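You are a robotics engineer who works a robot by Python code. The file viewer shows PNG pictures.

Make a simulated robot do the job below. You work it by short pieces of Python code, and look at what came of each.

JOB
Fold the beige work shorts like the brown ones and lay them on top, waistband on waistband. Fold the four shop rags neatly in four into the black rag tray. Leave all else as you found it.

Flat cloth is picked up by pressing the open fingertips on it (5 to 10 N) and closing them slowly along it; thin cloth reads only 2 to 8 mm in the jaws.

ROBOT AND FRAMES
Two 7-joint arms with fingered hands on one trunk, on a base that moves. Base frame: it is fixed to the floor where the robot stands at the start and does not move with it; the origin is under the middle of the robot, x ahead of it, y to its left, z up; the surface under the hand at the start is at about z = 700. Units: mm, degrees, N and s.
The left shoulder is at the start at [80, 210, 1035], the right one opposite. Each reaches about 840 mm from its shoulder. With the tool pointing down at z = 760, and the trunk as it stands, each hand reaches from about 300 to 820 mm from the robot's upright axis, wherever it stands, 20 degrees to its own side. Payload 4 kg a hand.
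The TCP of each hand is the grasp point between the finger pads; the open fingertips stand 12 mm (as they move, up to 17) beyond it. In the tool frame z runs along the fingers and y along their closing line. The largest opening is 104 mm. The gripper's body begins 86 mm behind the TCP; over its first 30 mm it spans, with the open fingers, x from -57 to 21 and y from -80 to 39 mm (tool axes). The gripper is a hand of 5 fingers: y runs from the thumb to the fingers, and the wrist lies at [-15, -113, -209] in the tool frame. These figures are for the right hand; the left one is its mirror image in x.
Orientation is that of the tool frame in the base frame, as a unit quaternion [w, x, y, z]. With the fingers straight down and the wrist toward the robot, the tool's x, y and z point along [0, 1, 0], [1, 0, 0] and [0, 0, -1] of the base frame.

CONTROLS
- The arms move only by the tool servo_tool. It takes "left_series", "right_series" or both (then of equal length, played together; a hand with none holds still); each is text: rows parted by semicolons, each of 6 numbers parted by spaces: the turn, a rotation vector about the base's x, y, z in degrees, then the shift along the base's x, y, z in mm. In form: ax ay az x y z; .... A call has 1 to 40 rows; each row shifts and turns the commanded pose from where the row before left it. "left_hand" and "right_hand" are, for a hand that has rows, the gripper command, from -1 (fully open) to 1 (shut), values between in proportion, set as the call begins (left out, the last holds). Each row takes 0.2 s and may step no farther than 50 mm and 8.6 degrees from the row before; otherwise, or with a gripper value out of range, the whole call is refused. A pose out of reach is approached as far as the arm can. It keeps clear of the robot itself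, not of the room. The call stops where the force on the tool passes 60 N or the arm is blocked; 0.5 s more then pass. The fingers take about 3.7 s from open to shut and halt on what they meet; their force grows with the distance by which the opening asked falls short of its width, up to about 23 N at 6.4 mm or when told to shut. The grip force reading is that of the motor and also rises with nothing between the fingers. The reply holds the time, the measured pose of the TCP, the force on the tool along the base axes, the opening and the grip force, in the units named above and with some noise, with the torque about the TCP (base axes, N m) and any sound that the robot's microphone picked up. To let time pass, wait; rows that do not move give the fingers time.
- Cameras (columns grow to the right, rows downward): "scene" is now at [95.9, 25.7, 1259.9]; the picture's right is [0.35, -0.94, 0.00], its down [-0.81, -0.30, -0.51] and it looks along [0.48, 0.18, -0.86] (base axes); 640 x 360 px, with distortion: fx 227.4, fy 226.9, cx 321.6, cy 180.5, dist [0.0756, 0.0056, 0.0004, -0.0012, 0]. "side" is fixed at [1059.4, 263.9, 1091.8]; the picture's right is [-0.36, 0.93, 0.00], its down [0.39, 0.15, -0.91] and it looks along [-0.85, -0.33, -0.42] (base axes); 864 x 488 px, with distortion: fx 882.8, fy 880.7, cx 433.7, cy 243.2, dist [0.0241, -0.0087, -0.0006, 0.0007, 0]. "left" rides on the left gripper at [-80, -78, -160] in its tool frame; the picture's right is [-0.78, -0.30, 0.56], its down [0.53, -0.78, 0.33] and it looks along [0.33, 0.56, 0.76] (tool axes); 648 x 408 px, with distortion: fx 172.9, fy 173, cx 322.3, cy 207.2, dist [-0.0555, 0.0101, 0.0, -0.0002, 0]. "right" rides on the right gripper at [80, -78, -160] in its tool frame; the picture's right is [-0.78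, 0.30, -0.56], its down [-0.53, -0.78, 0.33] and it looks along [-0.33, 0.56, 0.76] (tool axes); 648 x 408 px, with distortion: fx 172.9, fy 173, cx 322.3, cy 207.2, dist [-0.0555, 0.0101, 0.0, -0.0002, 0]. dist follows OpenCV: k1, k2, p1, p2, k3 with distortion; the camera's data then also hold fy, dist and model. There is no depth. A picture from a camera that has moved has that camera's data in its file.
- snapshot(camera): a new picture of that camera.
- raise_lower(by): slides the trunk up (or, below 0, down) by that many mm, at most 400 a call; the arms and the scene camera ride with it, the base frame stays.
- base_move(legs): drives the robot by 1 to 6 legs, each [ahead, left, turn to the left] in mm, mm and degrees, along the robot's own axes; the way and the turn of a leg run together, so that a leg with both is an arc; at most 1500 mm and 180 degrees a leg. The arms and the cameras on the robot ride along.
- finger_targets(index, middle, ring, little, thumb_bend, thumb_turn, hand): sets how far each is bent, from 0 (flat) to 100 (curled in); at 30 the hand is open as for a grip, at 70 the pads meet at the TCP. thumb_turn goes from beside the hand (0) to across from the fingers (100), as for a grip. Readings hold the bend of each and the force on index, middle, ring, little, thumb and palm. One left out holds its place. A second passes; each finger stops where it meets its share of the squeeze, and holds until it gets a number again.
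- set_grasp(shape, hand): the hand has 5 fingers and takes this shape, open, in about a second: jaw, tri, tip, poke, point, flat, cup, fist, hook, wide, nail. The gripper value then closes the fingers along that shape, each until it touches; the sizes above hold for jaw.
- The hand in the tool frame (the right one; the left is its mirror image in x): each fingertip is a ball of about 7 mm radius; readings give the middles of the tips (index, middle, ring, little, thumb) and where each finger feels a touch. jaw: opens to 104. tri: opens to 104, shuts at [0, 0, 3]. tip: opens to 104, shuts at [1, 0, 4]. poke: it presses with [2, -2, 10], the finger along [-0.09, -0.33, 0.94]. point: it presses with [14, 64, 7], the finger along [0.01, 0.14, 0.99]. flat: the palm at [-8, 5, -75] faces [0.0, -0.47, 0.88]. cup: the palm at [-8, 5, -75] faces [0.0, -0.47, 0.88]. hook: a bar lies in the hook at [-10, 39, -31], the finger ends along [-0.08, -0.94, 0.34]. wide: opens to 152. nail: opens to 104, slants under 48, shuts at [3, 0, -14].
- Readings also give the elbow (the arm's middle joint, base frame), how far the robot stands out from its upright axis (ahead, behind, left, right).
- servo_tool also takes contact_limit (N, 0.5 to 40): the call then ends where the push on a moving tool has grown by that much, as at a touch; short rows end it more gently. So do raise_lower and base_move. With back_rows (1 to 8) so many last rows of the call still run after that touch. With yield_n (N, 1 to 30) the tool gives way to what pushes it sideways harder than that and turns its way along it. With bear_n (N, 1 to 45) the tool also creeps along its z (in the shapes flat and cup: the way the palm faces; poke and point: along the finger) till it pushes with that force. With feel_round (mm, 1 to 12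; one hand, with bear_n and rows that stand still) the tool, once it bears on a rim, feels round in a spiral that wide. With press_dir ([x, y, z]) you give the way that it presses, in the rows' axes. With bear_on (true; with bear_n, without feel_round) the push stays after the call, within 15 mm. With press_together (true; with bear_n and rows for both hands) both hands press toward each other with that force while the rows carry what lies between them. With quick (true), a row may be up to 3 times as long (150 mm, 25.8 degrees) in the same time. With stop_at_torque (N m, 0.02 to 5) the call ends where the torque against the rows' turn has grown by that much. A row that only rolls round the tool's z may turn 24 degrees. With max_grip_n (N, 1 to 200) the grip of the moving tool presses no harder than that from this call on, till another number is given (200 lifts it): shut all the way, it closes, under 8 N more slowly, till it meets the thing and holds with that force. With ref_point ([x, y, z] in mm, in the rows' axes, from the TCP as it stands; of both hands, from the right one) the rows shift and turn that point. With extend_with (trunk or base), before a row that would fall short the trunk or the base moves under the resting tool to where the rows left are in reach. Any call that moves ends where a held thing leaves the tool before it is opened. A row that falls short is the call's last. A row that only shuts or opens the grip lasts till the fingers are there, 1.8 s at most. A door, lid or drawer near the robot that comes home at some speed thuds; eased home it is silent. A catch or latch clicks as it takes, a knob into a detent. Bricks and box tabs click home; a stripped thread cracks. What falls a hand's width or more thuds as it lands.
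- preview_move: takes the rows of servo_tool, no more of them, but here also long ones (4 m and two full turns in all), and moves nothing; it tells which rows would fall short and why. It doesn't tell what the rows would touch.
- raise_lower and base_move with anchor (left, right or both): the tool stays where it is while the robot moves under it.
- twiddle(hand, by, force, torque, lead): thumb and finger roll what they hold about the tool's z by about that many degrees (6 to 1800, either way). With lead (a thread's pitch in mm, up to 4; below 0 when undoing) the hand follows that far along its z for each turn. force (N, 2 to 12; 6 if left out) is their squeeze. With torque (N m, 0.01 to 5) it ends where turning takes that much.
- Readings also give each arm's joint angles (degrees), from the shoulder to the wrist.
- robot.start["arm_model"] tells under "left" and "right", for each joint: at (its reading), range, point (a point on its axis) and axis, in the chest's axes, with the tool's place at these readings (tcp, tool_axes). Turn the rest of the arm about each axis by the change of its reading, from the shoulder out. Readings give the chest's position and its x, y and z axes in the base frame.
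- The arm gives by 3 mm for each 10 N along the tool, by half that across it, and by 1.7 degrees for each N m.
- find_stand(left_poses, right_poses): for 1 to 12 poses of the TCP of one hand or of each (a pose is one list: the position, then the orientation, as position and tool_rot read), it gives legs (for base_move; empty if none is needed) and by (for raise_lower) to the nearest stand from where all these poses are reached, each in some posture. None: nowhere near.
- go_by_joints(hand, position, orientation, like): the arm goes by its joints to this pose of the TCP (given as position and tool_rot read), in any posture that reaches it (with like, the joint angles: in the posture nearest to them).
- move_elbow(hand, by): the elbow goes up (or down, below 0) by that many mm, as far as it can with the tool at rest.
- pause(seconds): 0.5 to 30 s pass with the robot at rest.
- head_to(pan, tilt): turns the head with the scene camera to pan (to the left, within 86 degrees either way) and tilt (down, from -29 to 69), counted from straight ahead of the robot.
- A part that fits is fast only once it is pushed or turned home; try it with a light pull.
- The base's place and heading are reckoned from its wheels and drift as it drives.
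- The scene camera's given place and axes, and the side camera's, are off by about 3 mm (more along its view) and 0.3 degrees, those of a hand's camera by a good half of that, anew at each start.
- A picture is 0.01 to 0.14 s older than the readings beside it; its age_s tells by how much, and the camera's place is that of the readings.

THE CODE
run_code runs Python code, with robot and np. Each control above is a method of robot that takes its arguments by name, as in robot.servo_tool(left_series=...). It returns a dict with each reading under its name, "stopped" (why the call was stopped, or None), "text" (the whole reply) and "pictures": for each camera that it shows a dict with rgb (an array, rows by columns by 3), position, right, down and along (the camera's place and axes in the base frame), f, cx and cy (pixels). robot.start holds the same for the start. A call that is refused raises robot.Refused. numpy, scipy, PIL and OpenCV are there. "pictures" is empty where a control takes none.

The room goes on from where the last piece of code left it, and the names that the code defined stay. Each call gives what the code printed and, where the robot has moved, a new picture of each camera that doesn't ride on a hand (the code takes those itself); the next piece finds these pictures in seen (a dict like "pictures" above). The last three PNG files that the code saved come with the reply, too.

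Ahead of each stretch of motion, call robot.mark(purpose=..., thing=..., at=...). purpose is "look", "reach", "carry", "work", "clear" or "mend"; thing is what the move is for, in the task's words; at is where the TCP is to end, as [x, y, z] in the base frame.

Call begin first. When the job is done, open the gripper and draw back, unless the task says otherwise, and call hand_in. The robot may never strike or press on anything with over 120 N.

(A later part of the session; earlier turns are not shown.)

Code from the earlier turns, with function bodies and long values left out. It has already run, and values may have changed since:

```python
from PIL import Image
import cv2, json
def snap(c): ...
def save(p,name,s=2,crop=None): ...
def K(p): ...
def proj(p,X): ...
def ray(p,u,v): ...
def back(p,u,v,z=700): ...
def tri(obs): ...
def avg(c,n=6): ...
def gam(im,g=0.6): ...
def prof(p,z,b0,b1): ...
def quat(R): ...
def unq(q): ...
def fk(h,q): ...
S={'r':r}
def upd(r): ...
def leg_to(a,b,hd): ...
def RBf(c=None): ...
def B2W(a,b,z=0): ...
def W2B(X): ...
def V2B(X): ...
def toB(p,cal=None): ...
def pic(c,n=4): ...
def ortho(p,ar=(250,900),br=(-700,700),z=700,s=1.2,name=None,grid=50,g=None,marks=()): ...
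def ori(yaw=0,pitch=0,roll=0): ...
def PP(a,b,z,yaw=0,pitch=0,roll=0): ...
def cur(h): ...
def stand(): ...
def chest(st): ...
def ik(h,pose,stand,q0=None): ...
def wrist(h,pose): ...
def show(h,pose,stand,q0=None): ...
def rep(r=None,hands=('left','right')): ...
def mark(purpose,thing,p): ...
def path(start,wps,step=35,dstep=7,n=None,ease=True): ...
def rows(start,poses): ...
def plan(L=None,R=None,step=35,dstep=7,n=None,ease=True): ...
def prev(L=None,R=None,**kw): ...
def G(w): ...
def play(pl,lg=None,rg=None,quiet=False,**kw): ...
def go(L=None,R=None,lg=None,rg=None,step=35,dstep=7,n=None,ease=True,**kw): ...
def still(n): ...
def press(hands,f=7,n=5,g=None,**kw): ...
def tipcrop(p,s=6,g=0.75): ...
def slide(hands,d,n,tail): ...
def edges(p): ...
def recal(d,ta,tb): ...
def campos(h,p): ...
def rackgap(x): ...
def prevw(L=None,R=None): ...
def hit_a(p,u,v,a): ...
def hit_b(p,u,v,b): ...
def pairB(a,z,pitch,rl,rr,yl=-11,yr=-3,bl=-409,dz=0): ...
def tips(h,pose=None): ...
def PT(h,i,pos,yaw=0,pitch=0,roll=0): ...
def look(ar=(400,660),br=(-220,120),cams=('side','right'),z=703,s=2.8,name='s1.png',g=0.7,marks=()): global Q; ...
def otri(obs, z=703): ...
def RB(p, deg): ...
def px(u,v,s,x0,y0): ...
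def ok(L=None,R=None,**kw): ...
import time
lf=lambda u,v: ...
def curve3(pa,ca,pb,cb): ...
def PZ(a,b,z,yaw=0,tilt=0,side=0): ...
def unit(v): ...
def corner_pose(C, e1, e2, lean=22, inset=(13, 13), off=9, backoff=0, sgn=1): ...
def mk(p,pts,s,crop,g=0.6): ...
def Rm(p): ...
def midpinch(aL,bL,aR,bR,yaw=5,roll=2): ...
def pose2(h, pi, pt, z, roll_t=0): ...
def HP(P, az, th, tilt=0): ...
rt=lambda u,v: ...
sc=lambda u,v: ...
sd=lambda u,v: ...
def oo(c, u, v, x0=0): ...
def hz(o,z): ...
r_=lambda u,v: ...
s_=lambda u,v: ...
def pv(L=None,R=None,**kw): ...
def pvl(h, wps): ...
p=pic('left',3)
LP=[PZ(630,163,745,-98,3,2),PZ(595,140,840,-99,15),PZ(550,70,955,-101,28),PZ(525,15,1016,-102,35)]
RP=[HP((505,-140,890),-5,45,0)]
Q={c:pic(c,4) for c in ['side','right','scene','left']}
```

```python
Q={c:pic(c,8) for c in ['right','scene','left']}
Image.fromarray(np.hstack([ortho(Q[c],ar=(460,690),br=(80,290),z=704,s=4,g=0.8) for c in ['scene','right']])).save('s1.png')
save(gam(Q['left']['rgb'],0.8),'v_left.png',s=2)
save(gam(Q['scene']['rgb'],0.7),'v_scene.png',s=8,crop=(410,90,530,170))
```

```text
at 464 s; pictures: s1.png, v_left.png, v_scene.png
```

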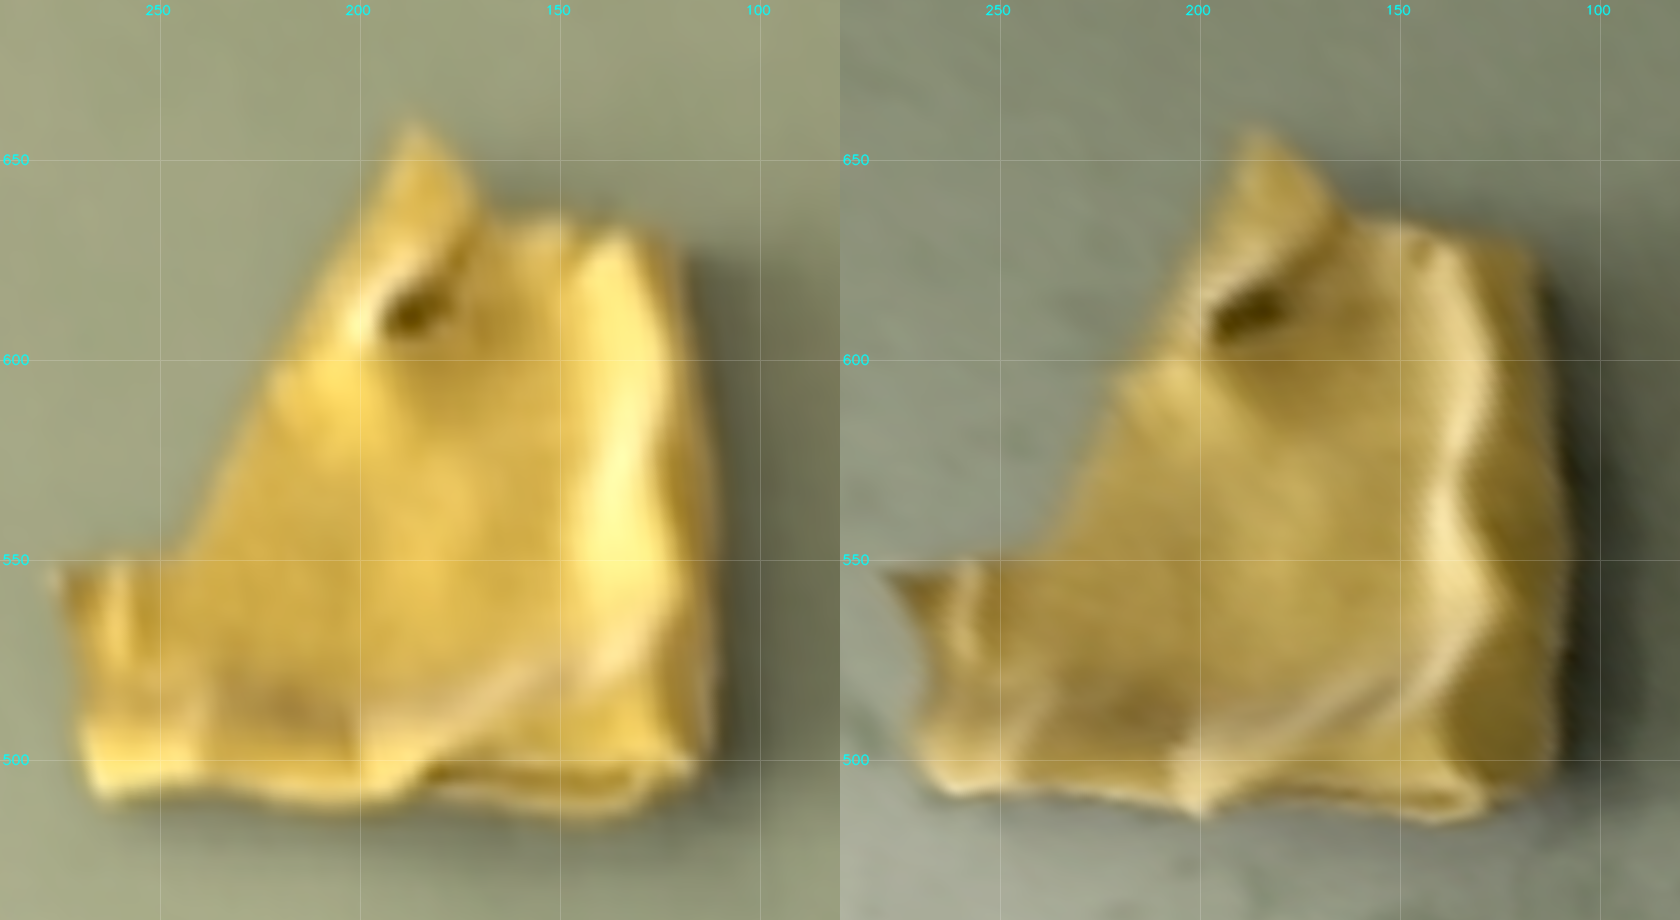

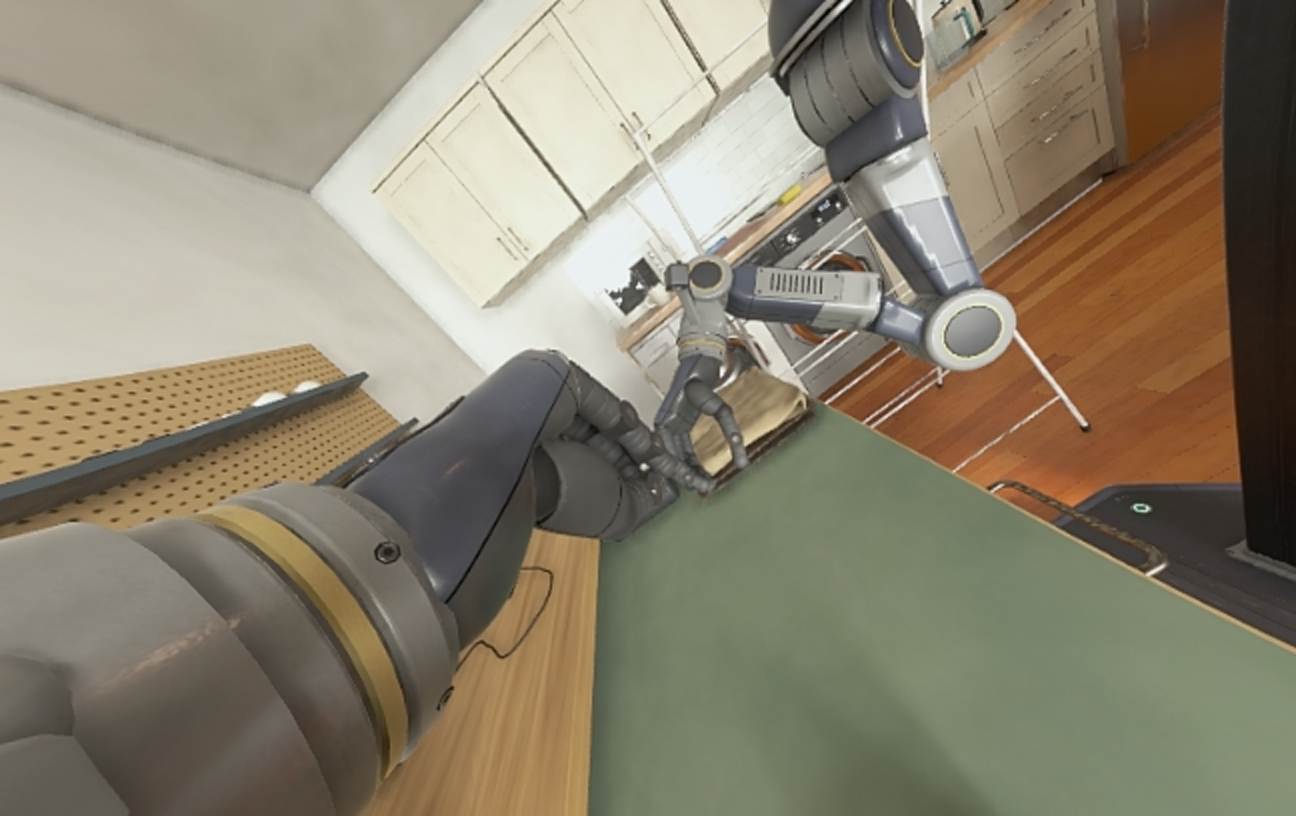

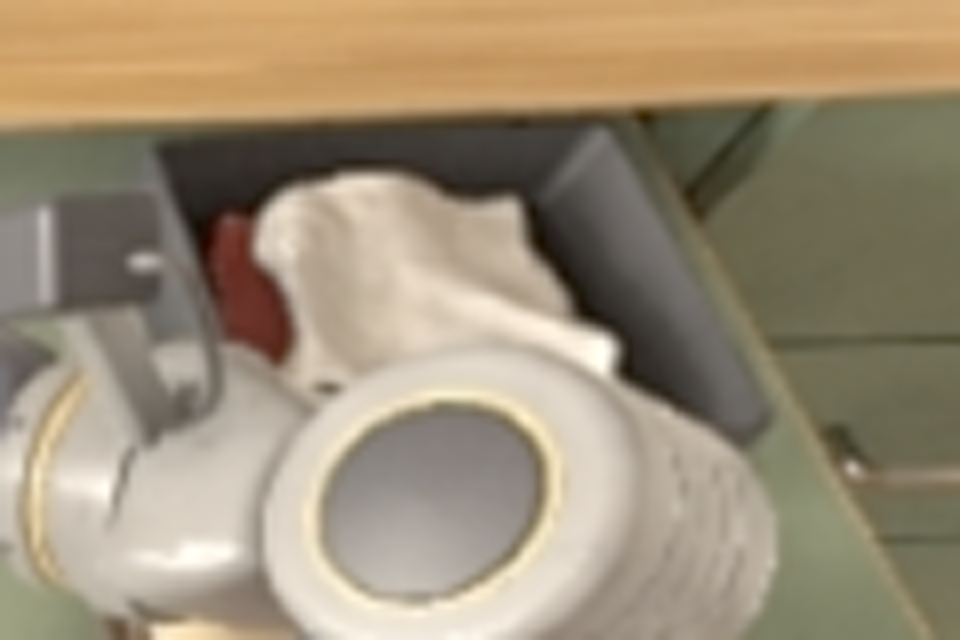

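```python
LP=[PZ(570,85,890,-100,20),PZ(622,145,790,-100,5,1),PZ(640,155,756,-100,0,2)]
print(ok(LP,step=38))
mark('mend','yellow shop rag, bare corner again',LP[-1][0])
go(LP,lg=G(46),step=38)
look(ar=(560,690),br=(90,250),cams=('left','right'),z=704,s=5.5,g=0.9)
save(gam(Q['left']['rgb'],0.9),'v_left.png',s=8,crop=(290,190,420,310))
print(tips('left').round(1))
```

```text
(True, 'every row is in reach')
t 466.7 stopped None stand [  48.5  -34.1   -0.2 1111.5] clock 05 17:36
  left [640.3 156.  755.3] F [ 1.  -0.4  2.7] w 46.6 gf 0.1 ff [0.1, 0.0, 0.0, 0.1, 0.0, 0.0] elb [370. 313. 990.] q [ 27.  68. -67.  34.  96. -86. -99.]
[[629.7 127.  751. ]
 [645.4 124.5 751.5]
 [662.4 120.9 756. ]
 [675.1 115.8 768.6]
 [646.6 186.6 751.7]]
at 467 s; pictures: scene, side, s1.png, v_left.png
```

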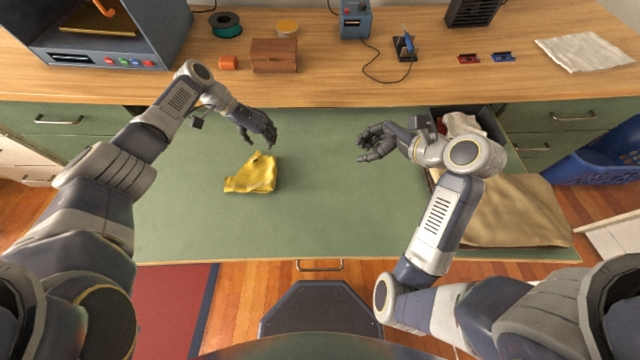

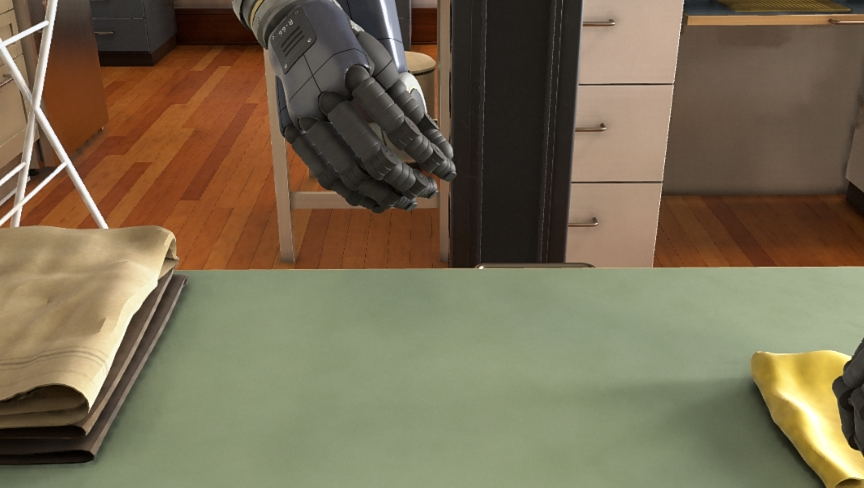

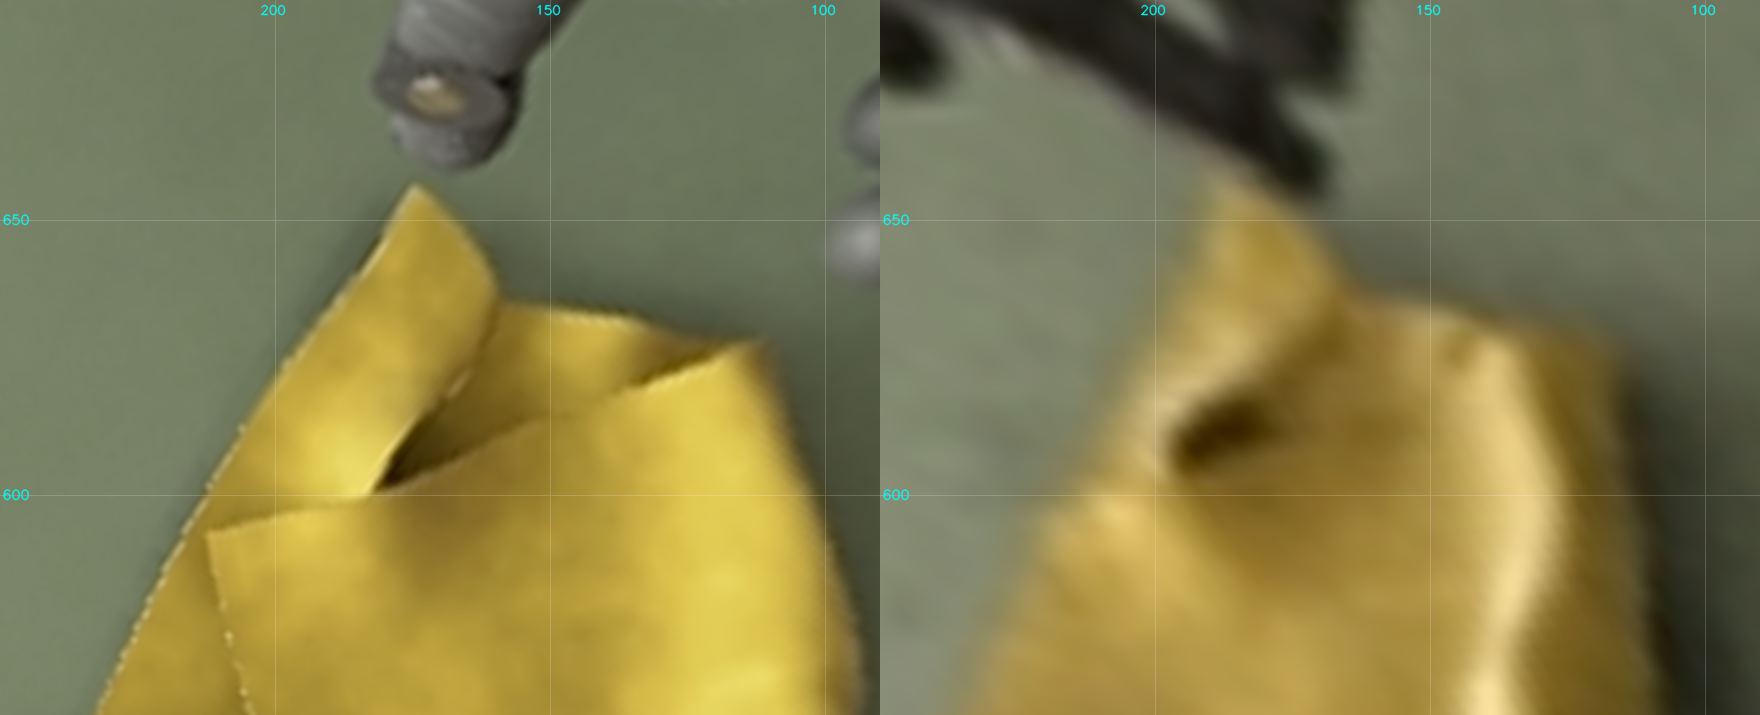

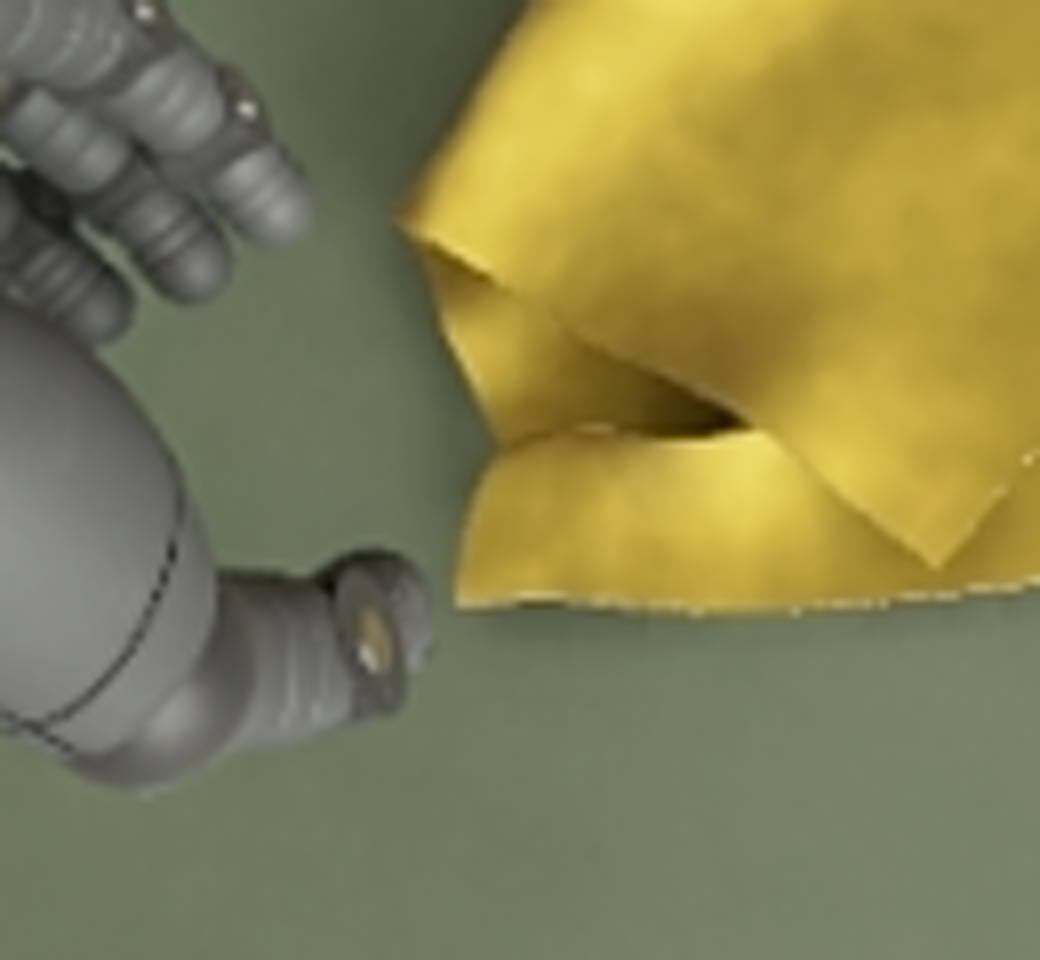

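```python
Q['scene']=pic('scene',8)
for nm,l,r,s in [('C0',(656.5,174.5),(660,186),(661,187)),('crest end',(636,159.5),(636,164),(637,169)),('crest in',(601,182),(604,197),(605,196)),('flap C1',(593,212),(596,221),(596,222)),('fold corner',(628,111),(626,114),(627,119))]:
    print(nm,otri([(Q['left'],l),(Q['right'],r)],z=704),otri([(Q['left'],l),(Q['scene'],(s[0],s[1]-6))],z=704))
print(Q['right']['position'],Q['left']['position'])
```

```text
C0 (array([653.8, 177.2, 712.2]), array([0.6, 0.6])) (array([652.8, 177.8, 713.7]), array([0.3, 0.3]))
crest end (array([634.6, 161. , 707.1]), array([0.4, 0.4])) (array([634.3, 161.6, 708.1]), array([0.4, 0.4]))
crest in (array([599.1, 185.5, 714.6]), array([0.4, 0.4])) (array([598.8, 185.9, 714. ]), array([1., 1.]))
flap C1 (array([592.5, 213.1, 710.8]), array([0.2, 0.2])) (array([592.1, 213.4, 710. ]), array([0.4, 0.4]))
fold corner (array([626.3, 112.7, 705.8]), array([1.2, 1.2])) (array([626.9, 112.5, 705.3]), array([0.8, 0.8]))
[ 423.9 -189.9 1060.5] [570.9 248.6 913.1]
at 467 s; pictures: none, as the robot has not moved
```

```python
pw,w,yw=pose2('left',(623,155),(641,203),713);print(pw[0].round(1),w,yw)
a,b=pw[0][:2]
q=PZ(a,b,713.6,yw,4,2)
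Tl=np.array(S['r']['left_fingertips']).copy();dw=(S['r']['left_opening']-w)/2 if 'left_opening' in S['r'] else (46.6-w)/2
Tl[:4,1]-=dw;Tl[4,1]+=dw;print((q[0]+q[1].apply(Tl)).round(1))
Lp=[PZ(a,b+1,732,yw,4,2),q];print(ok(Lp))
mark('mend','yellow shop rag, bare corner again',q[0])
go(Lp,lg=G(w),n=6)
print(tips('left').round(1))
p=pic('left',4);save(gam(p['rgb'],0.9),'v_left.png',s=8,crop=(290,190,420,310))
```

```text
[634.9 178.3 713. ] 36.91168824543142 -103.83467588021401
[[623.6 154.5 710.8]
 [639.1 151.  711.4]
 [655.9 146.7 716. ]
 [668.4 141.6 728.8]
 [641.9 203.5 708.4]]
(True, 'every row is in reach')
t 468.4 stopped None stand [  48.5  -34.1   -0.2 1111.5] clock 05 17:37
  left [634.5 176.8 713.8] F [ 1.7 -0.8  4.4] w 38.2 gf 0.1 ff [0.0, 0.0, 0.0, 0.0, 0.1, 0.0] elb [376. 294. 982.] q [  23.   66.  -65.   20.   98.  -89. -114.]
[[622.4 153.6 711.7]
 [639.5 148.9 711.7]
 [655.  143.8 716.5]
 [669.5 140.  728.8]
 [641.1 201.3 710.5]]
at 468 s; pictures: scene, side, v_left.png
```

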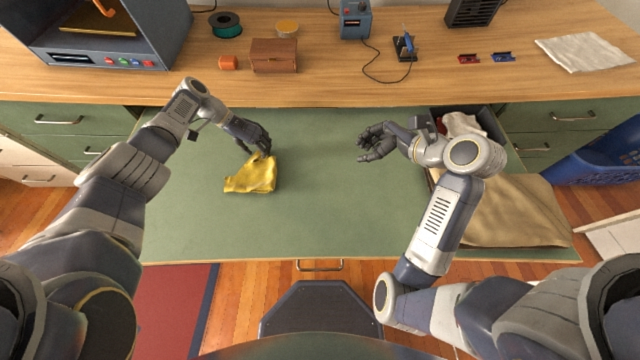

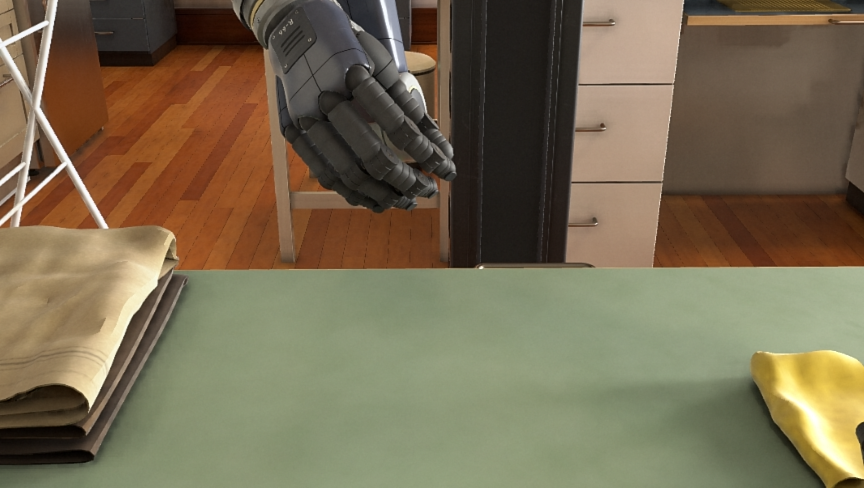

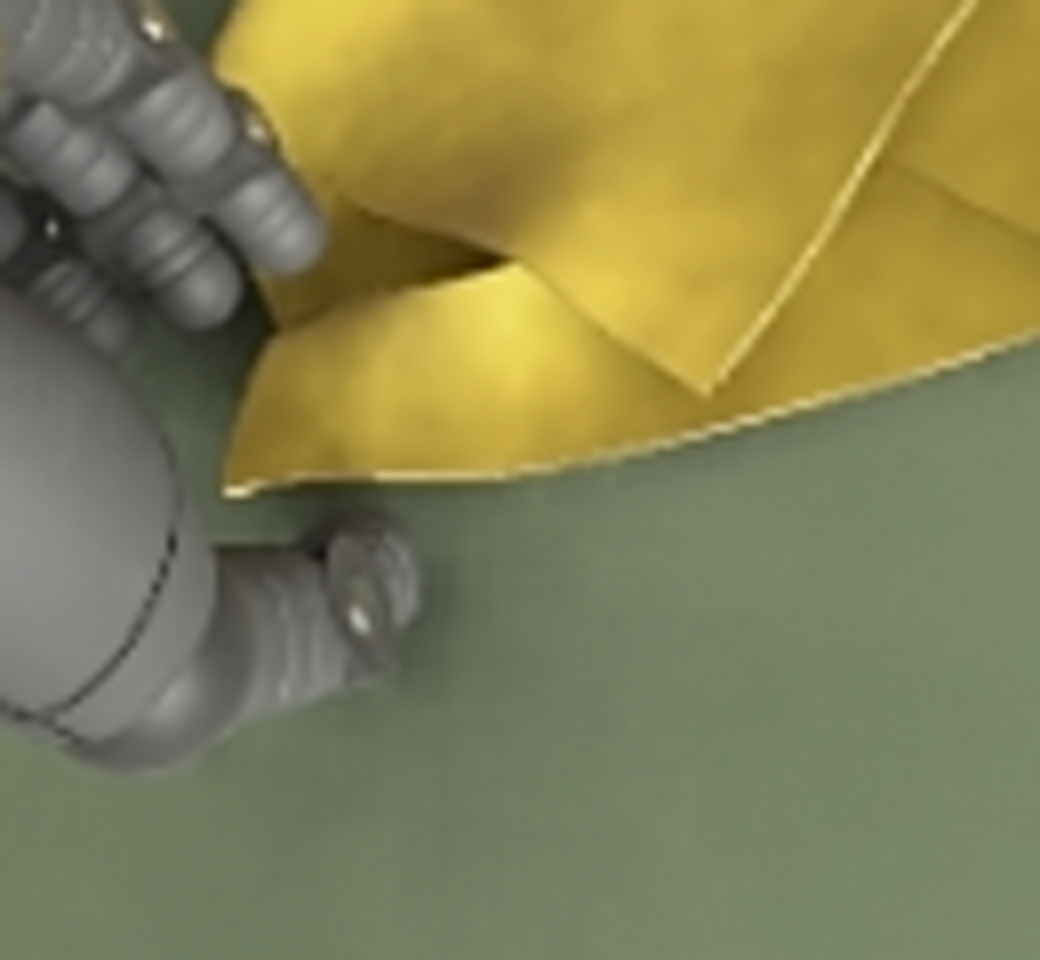

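```python
c=cur('left')
go(L=[PZ(c[0][0]-1.5,c[0][1]-6,712.2,yw,4,2)],lg=G(15),n=5)
print(tips('left').round(1))
p=pic('left',4);save(gam(p['rgb'],0.9),'v_left.png',s=8,crop=(290,190,420,310))
p=pic('right',6);uv=proj(p,np.array([635,175,712.]))[0].round().astype(int);save(gam(p['rgb'],0.8),'v_right.png',s=14,crop=(uv[0]-30,uv[1]-25,uv[0]+30,uv[1]+25))
```

```text
t 469.8 stopped None stand [  48.6  -34.2   -0.2 1111.5] clock 05 17:38
  left [633.9 170.3 713.5] F [ 1.3 -0.5  6.1] w 14.4 gf 0.0 ff [0.1, 0.1, 0.0, 0.1, 0.0, 0.0] elb [375. 293. 980.] q [  23.   66.  -64.   21.   97.  -88. -113.]
[[625.  158.1 710.3]
 [641.6 153.9 711.4]
 [657.9 149.7 715.1]
 [670.9 145.6 728. ]
 [636.  181.9 710.9]]
at 470 s; pictures: scene, side, v_left.png, v_right.png
```

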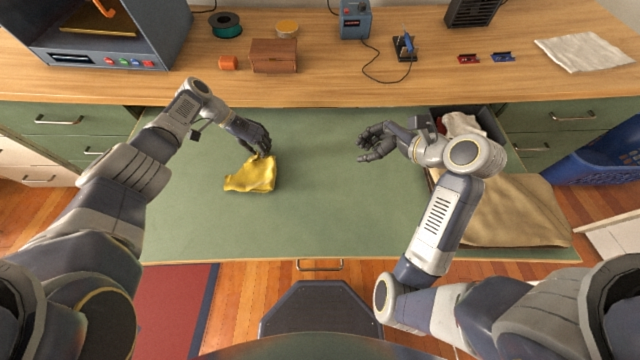

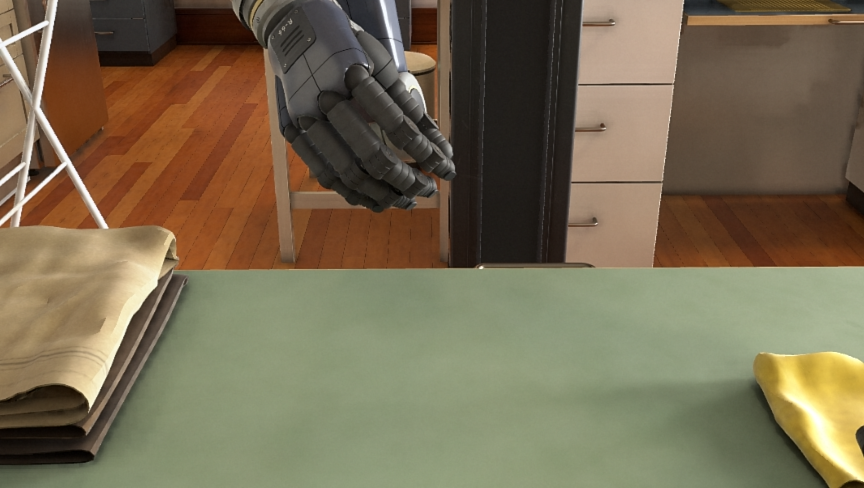

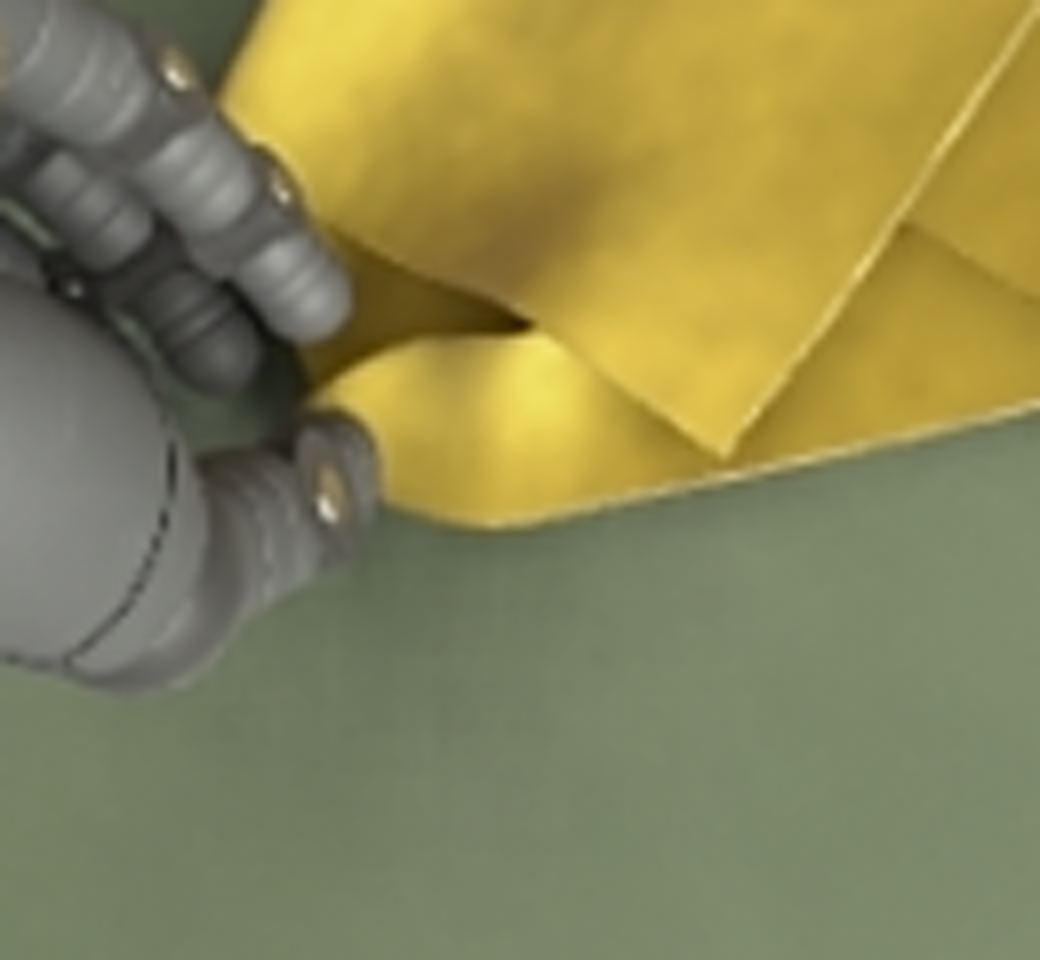

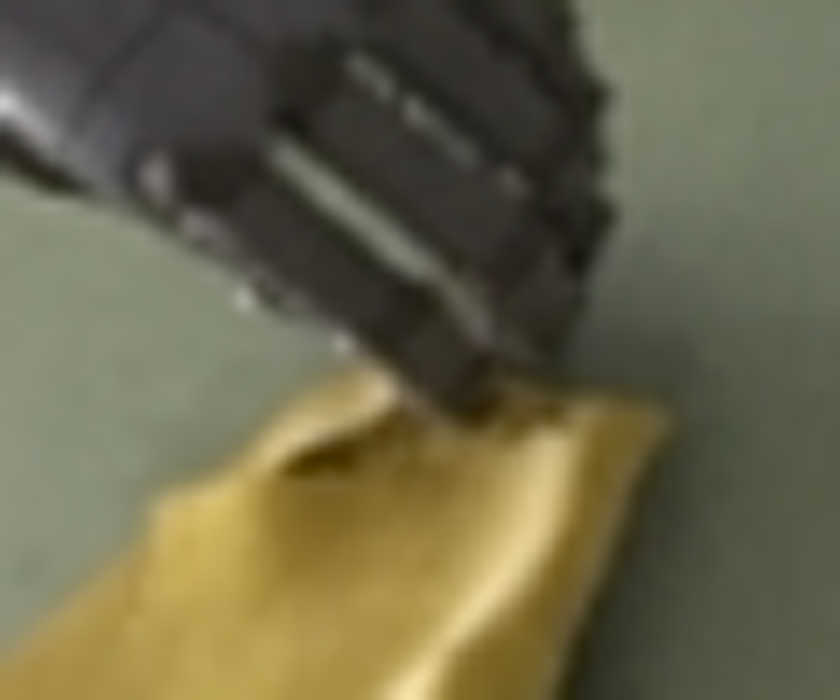

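```python
c=cur('left')
go(L=[PZ(c[0][0],c[0][1],712.6,yw,4,2)],lg=1,n=4)
p1=pic('left',3)
c=cur('left')
go(L=[PZ(c[0][0]-3,c[0][1]-1,738,yw+1,5,2)],n=4)
p=pic('left',3)
Image.fromarray(np.hstack([cv2.resize(gam(q['rgb'],0.9)[200:310,290:410],None,fx=7,fy=7,interpolation=cv2.INTER_CUBIC) for q in (p1,p)])).save('s1.png')
p=pic('right',6);uv=proj(p,np.array([632,170,725.]))[0].round().astype(int);save(gam(p['rgb'],0.8),'v_right.png',s=14,crop=(uv[0]-30,uv[1]-25,uv[0]+30,uv[1]+25))
print(tips('left').round(1))
```

```text
t 471.3 stopped None stand [  48.5  -34.1   -0.2 1111.5] clock 05 17:38
  left [633.7 171.1 713.6] F [0.8 1.1 8.9] w 0.0 gf 23.2 ff [0.0, 0.1, 0.1, 0.1, 0.0, 0.1] elb [376. 293. 981.] q [  22.   66.  -64.   20.   97.  -88. -114.]
t 472.8 stopped None stand [  48.5  -34.1   -0.2 1111.5] clock 05 17:39
  left [629.9 170.1 736.5] F [1.  0.1 1.3] w 0.0 gf 3.0 ff [0.1, 0.0, 0.0, 0.0, 0.0, 0.0] elb [367. 307. 980.] q [  26.   66.  -64.   27.   97.  -90. -108.]
[[622.8 167.8 731.9]
 [640.6 164.3 733.6]
 [656.2 160.5 737.9]
 [670.  156.2 750.3]
 [632.3 169.2 735.6]]
at 473 s; pictures: scene, side, s1.png, v_right.png
```

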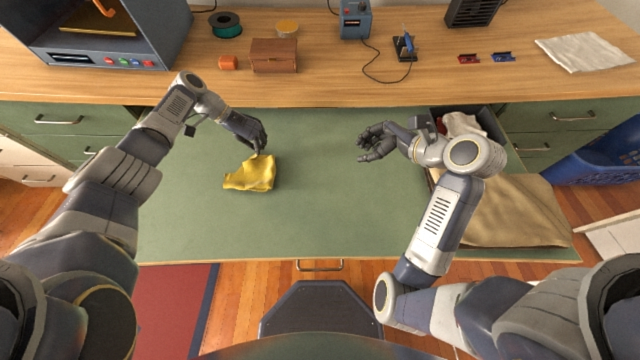

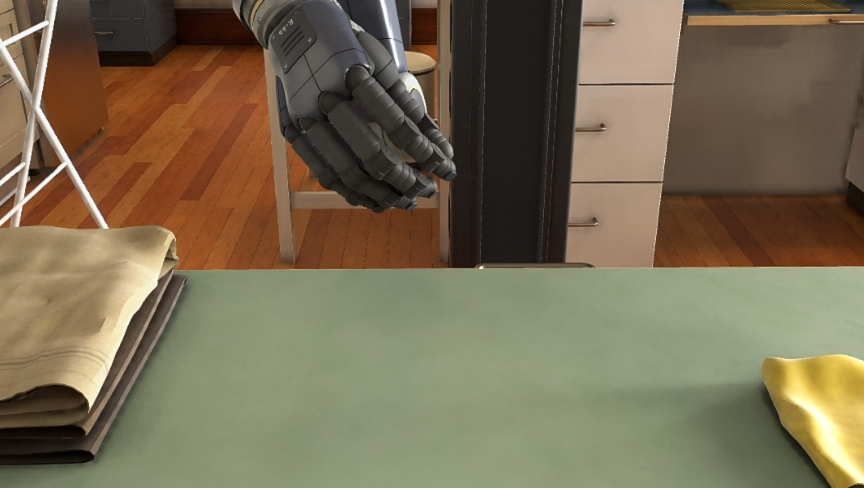

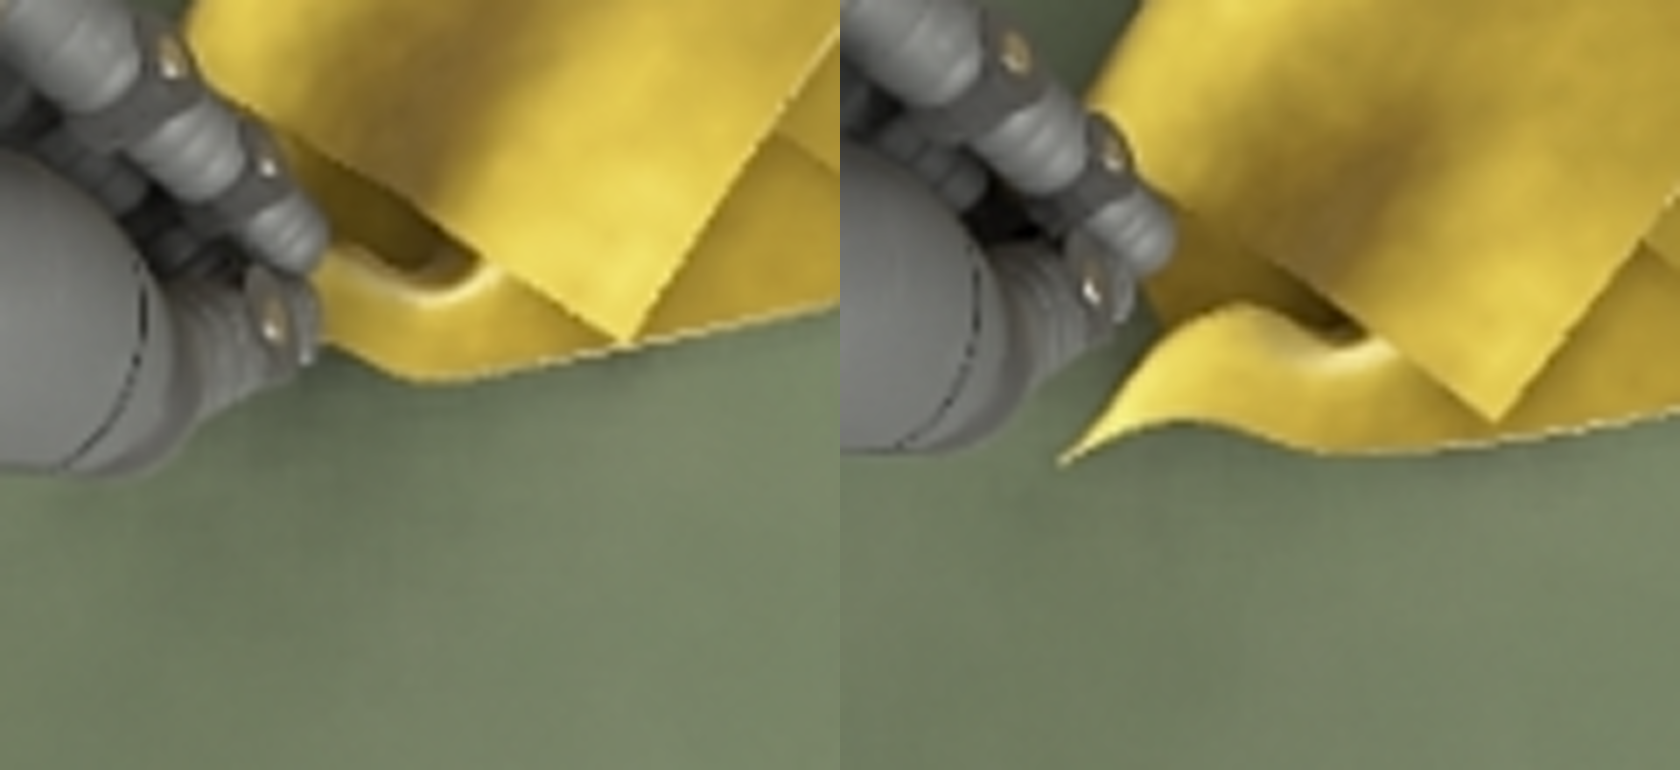

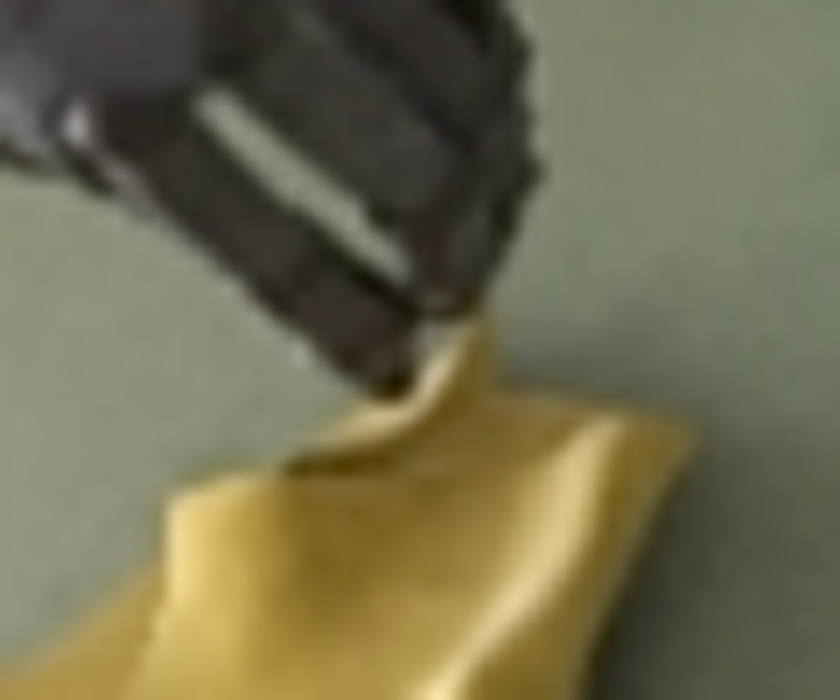

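```python
Q={c:pic(c,8) for c in ['left','right','scene','side']}
Image.fromarray(np.hstack([ortho(Q[c],ar=(570,700),br=(110,240),z=704,s=4.6,g=0.9,grid=10) for c in ['left','right','scene']])).save('s1.png')
save(gam(Q['left']['rgb'],1.0),'v_left.png',s=12,crop=(305,215,395,290))
print(np.array(S['r']['left_fingertips']).round(1));print({k:S['r'][k] for k in S['r'] if 'left' in k and k not in ('left_fingertips',)})
```

```text
[[ -6.6   3.4   4.7]
 [ 11.6   3.    3.5]
 [ 27.8   3.7  -0.3]
 [ 42.5   5.9 -12.1]
 [  2.5   0.3   1. ]]
{'left_position': [524.8, 395.4, 736.5], 'left_tool_rot': [0.043, 0.995, 0.083, 0.018], 'left_wrist_force': [0.9, 0.5, 1.3], 'left_torque': [0.05, 0.17, -0.09], 'left_gripper_width': 0.0, 'left_gripper_force': 3.0, 'left_shape': 'jaw', 'left_bend': [70.0, 71.0, 71.0, 71.0, 70.0, 100.0], 'left_finger forces': [0.1, 0.0, 0.0, 0.0, 0.0, 0.0], 'left_joint angles': [26.0, 65.8, -63.6, 27.1, 97.1, -90.0, -108.3], 'left_elbow': [230.0, 423.0, 980.0], "left joints allow a turn about the tool's z of": [10.0, -240.0], 'trunk travel left (down, up)': [-487.0, 353.0]}
at 473 s; pictures: s1.png, v_left.png
```

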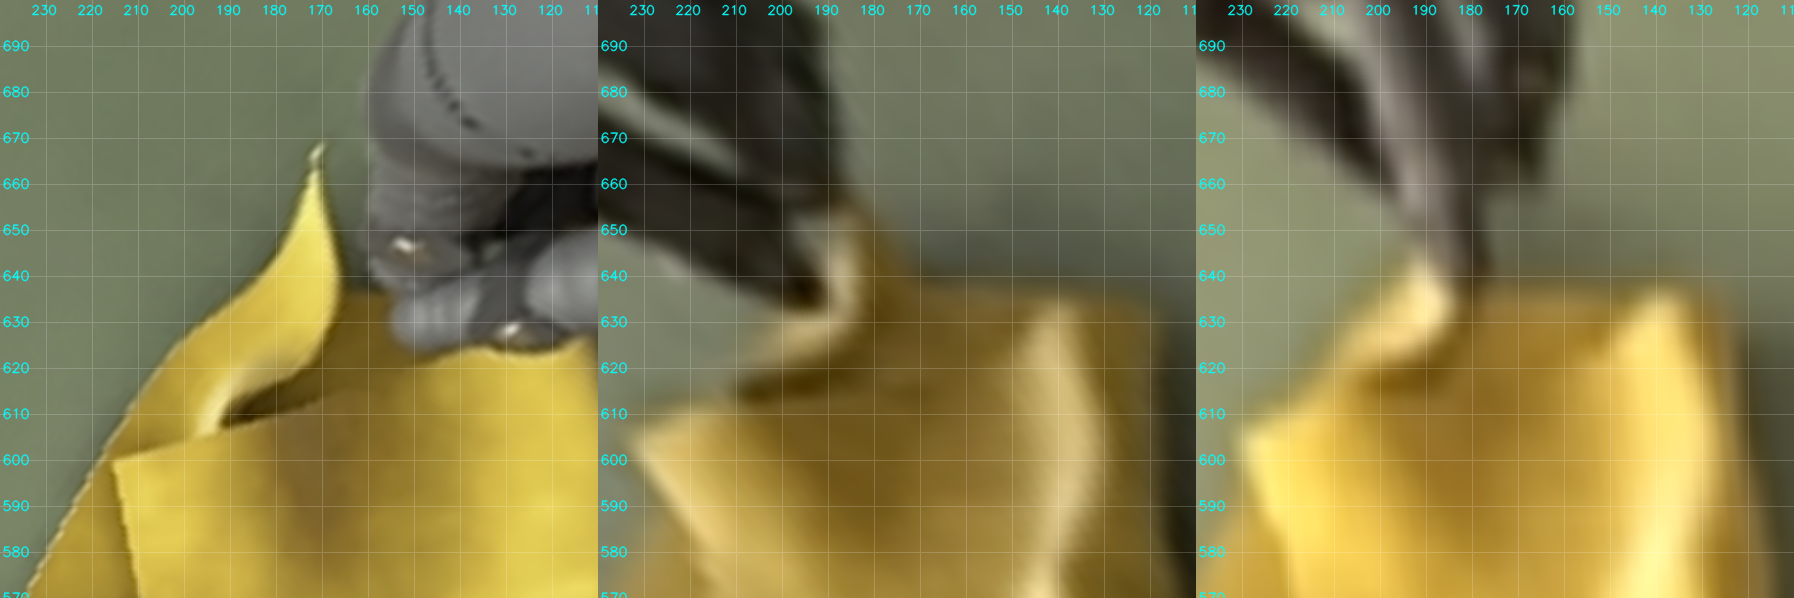

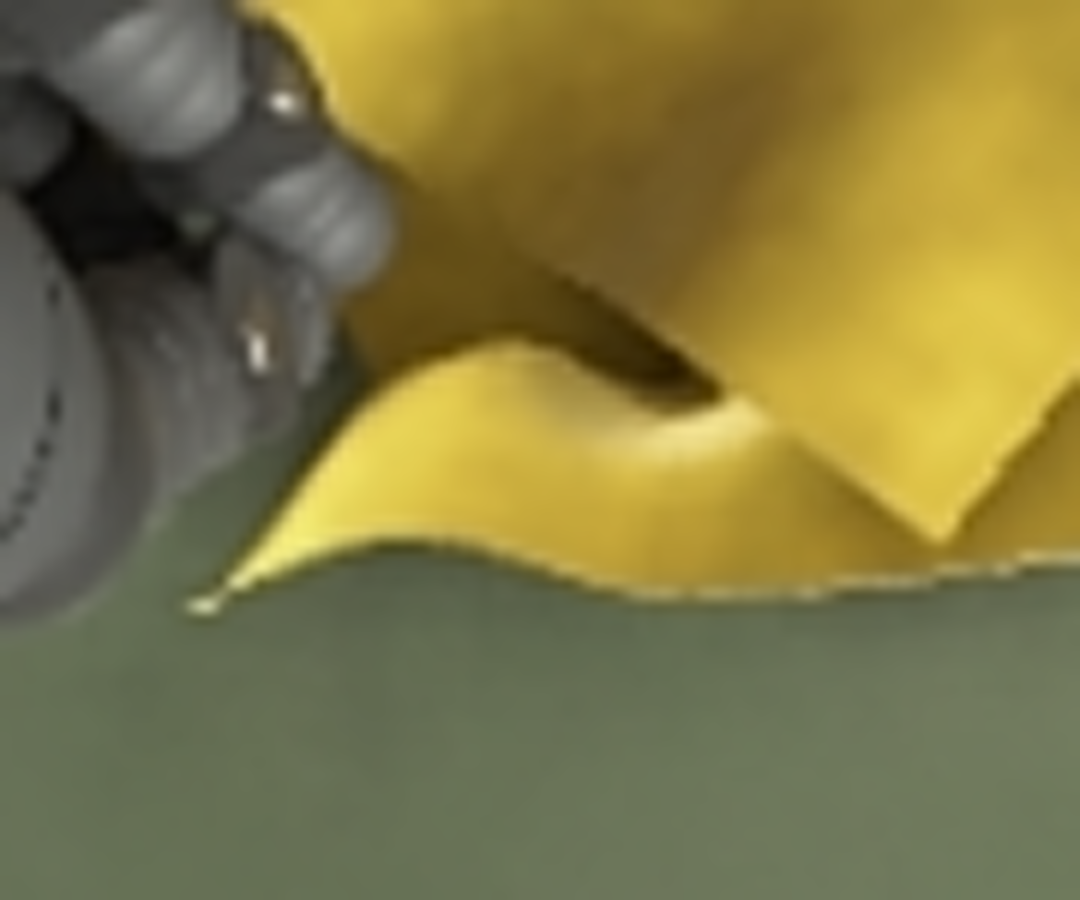

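```python
for nm,l,r,s in [('crest in',(611,192),(615,208),(617,207)),('crest',(622,174),(626,189),(625,190)),('bend',(636,165.5),(642,183),(640,184)),('tip?',(655,168.5),(661,189),None),('C1',(600,215),(605,233),(606,230)),('C1 near edge',(580,211),(582,218),(584,222)),('flap edge',(617,165),(621,175),None)]:
    print(nm,otri([(Q['left'],l),(Q['right'],r)],z=704),otri([(Q['left'],l),(Q['scene'],(s[0],s[1]-6))],z=704) if s else '')
o=Q['left']['position']
for z in (704,710,716,722,728):
    X=o+(np.array([668,170,704.])-o)*(z-o[2])/(704-o[2]);print(z,X.round(1),'dist to C1-side edge pt',np.linalg.norm(X-[610,212,704]).round(1))
uv=proj(Q['right'],np.array([632,180,715.]))[0].round().astype(int)
save(gam(Q['right']['rgb'],0.8),'v_right.png',s=20,crop=(uv[0]-25,uv[1]-20,uv[0]+20,uv[1]+20))
```

```text
crest in (array([609.1, 196.6, 714.1]), array([0.5, 0.5])) (array([608.6, 197. , 715. ]), array([0.3, 0.3]))
crest (array([620. , 179. , 713.3]), array([0.7, 0.7])) (array([618.3, 180.3, 714.2]), array([0.8, 0.8]))
bend (array([633.7, 171.4, 714.6]), array([1.6, 1.6])) (array([630.8, 173.6, 716.7]), array([0.5, 0.5]))
tip? (array([650.9, 175.3, 716.3]), array([1.6, 1.6])) 
C1 (array([598.4, 218.9, 715.8]), array([0.5, 0.5])) (array([597.8, 219.1, 715.7]), array([0.2, 0.2]))
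C1 near edge (array([579.8, 212.7, 708.7]), array([0.1, 0.1])) (array([579.6, 213.4, 710.5]), array([0., 0.]))
flap edge (array([616.4, 168.4, 710.2]), array([1., 1.])) 
704 [668. 170. 704.] dist to C1-side edge pt 71.6
710 [664.7 173.5 710. ] dist to C1-side edge pt 67.1
716 [661.4 177.1 716. ] dist to C1-side edge pt 63.3
722 [658.1 180.6 722. ] dist to C1-side edge pt 60.2
728 [654.9 184.2 728. ] dist to C1-side edge pt 58.0
at 473 s; pictures: v_right.png
```

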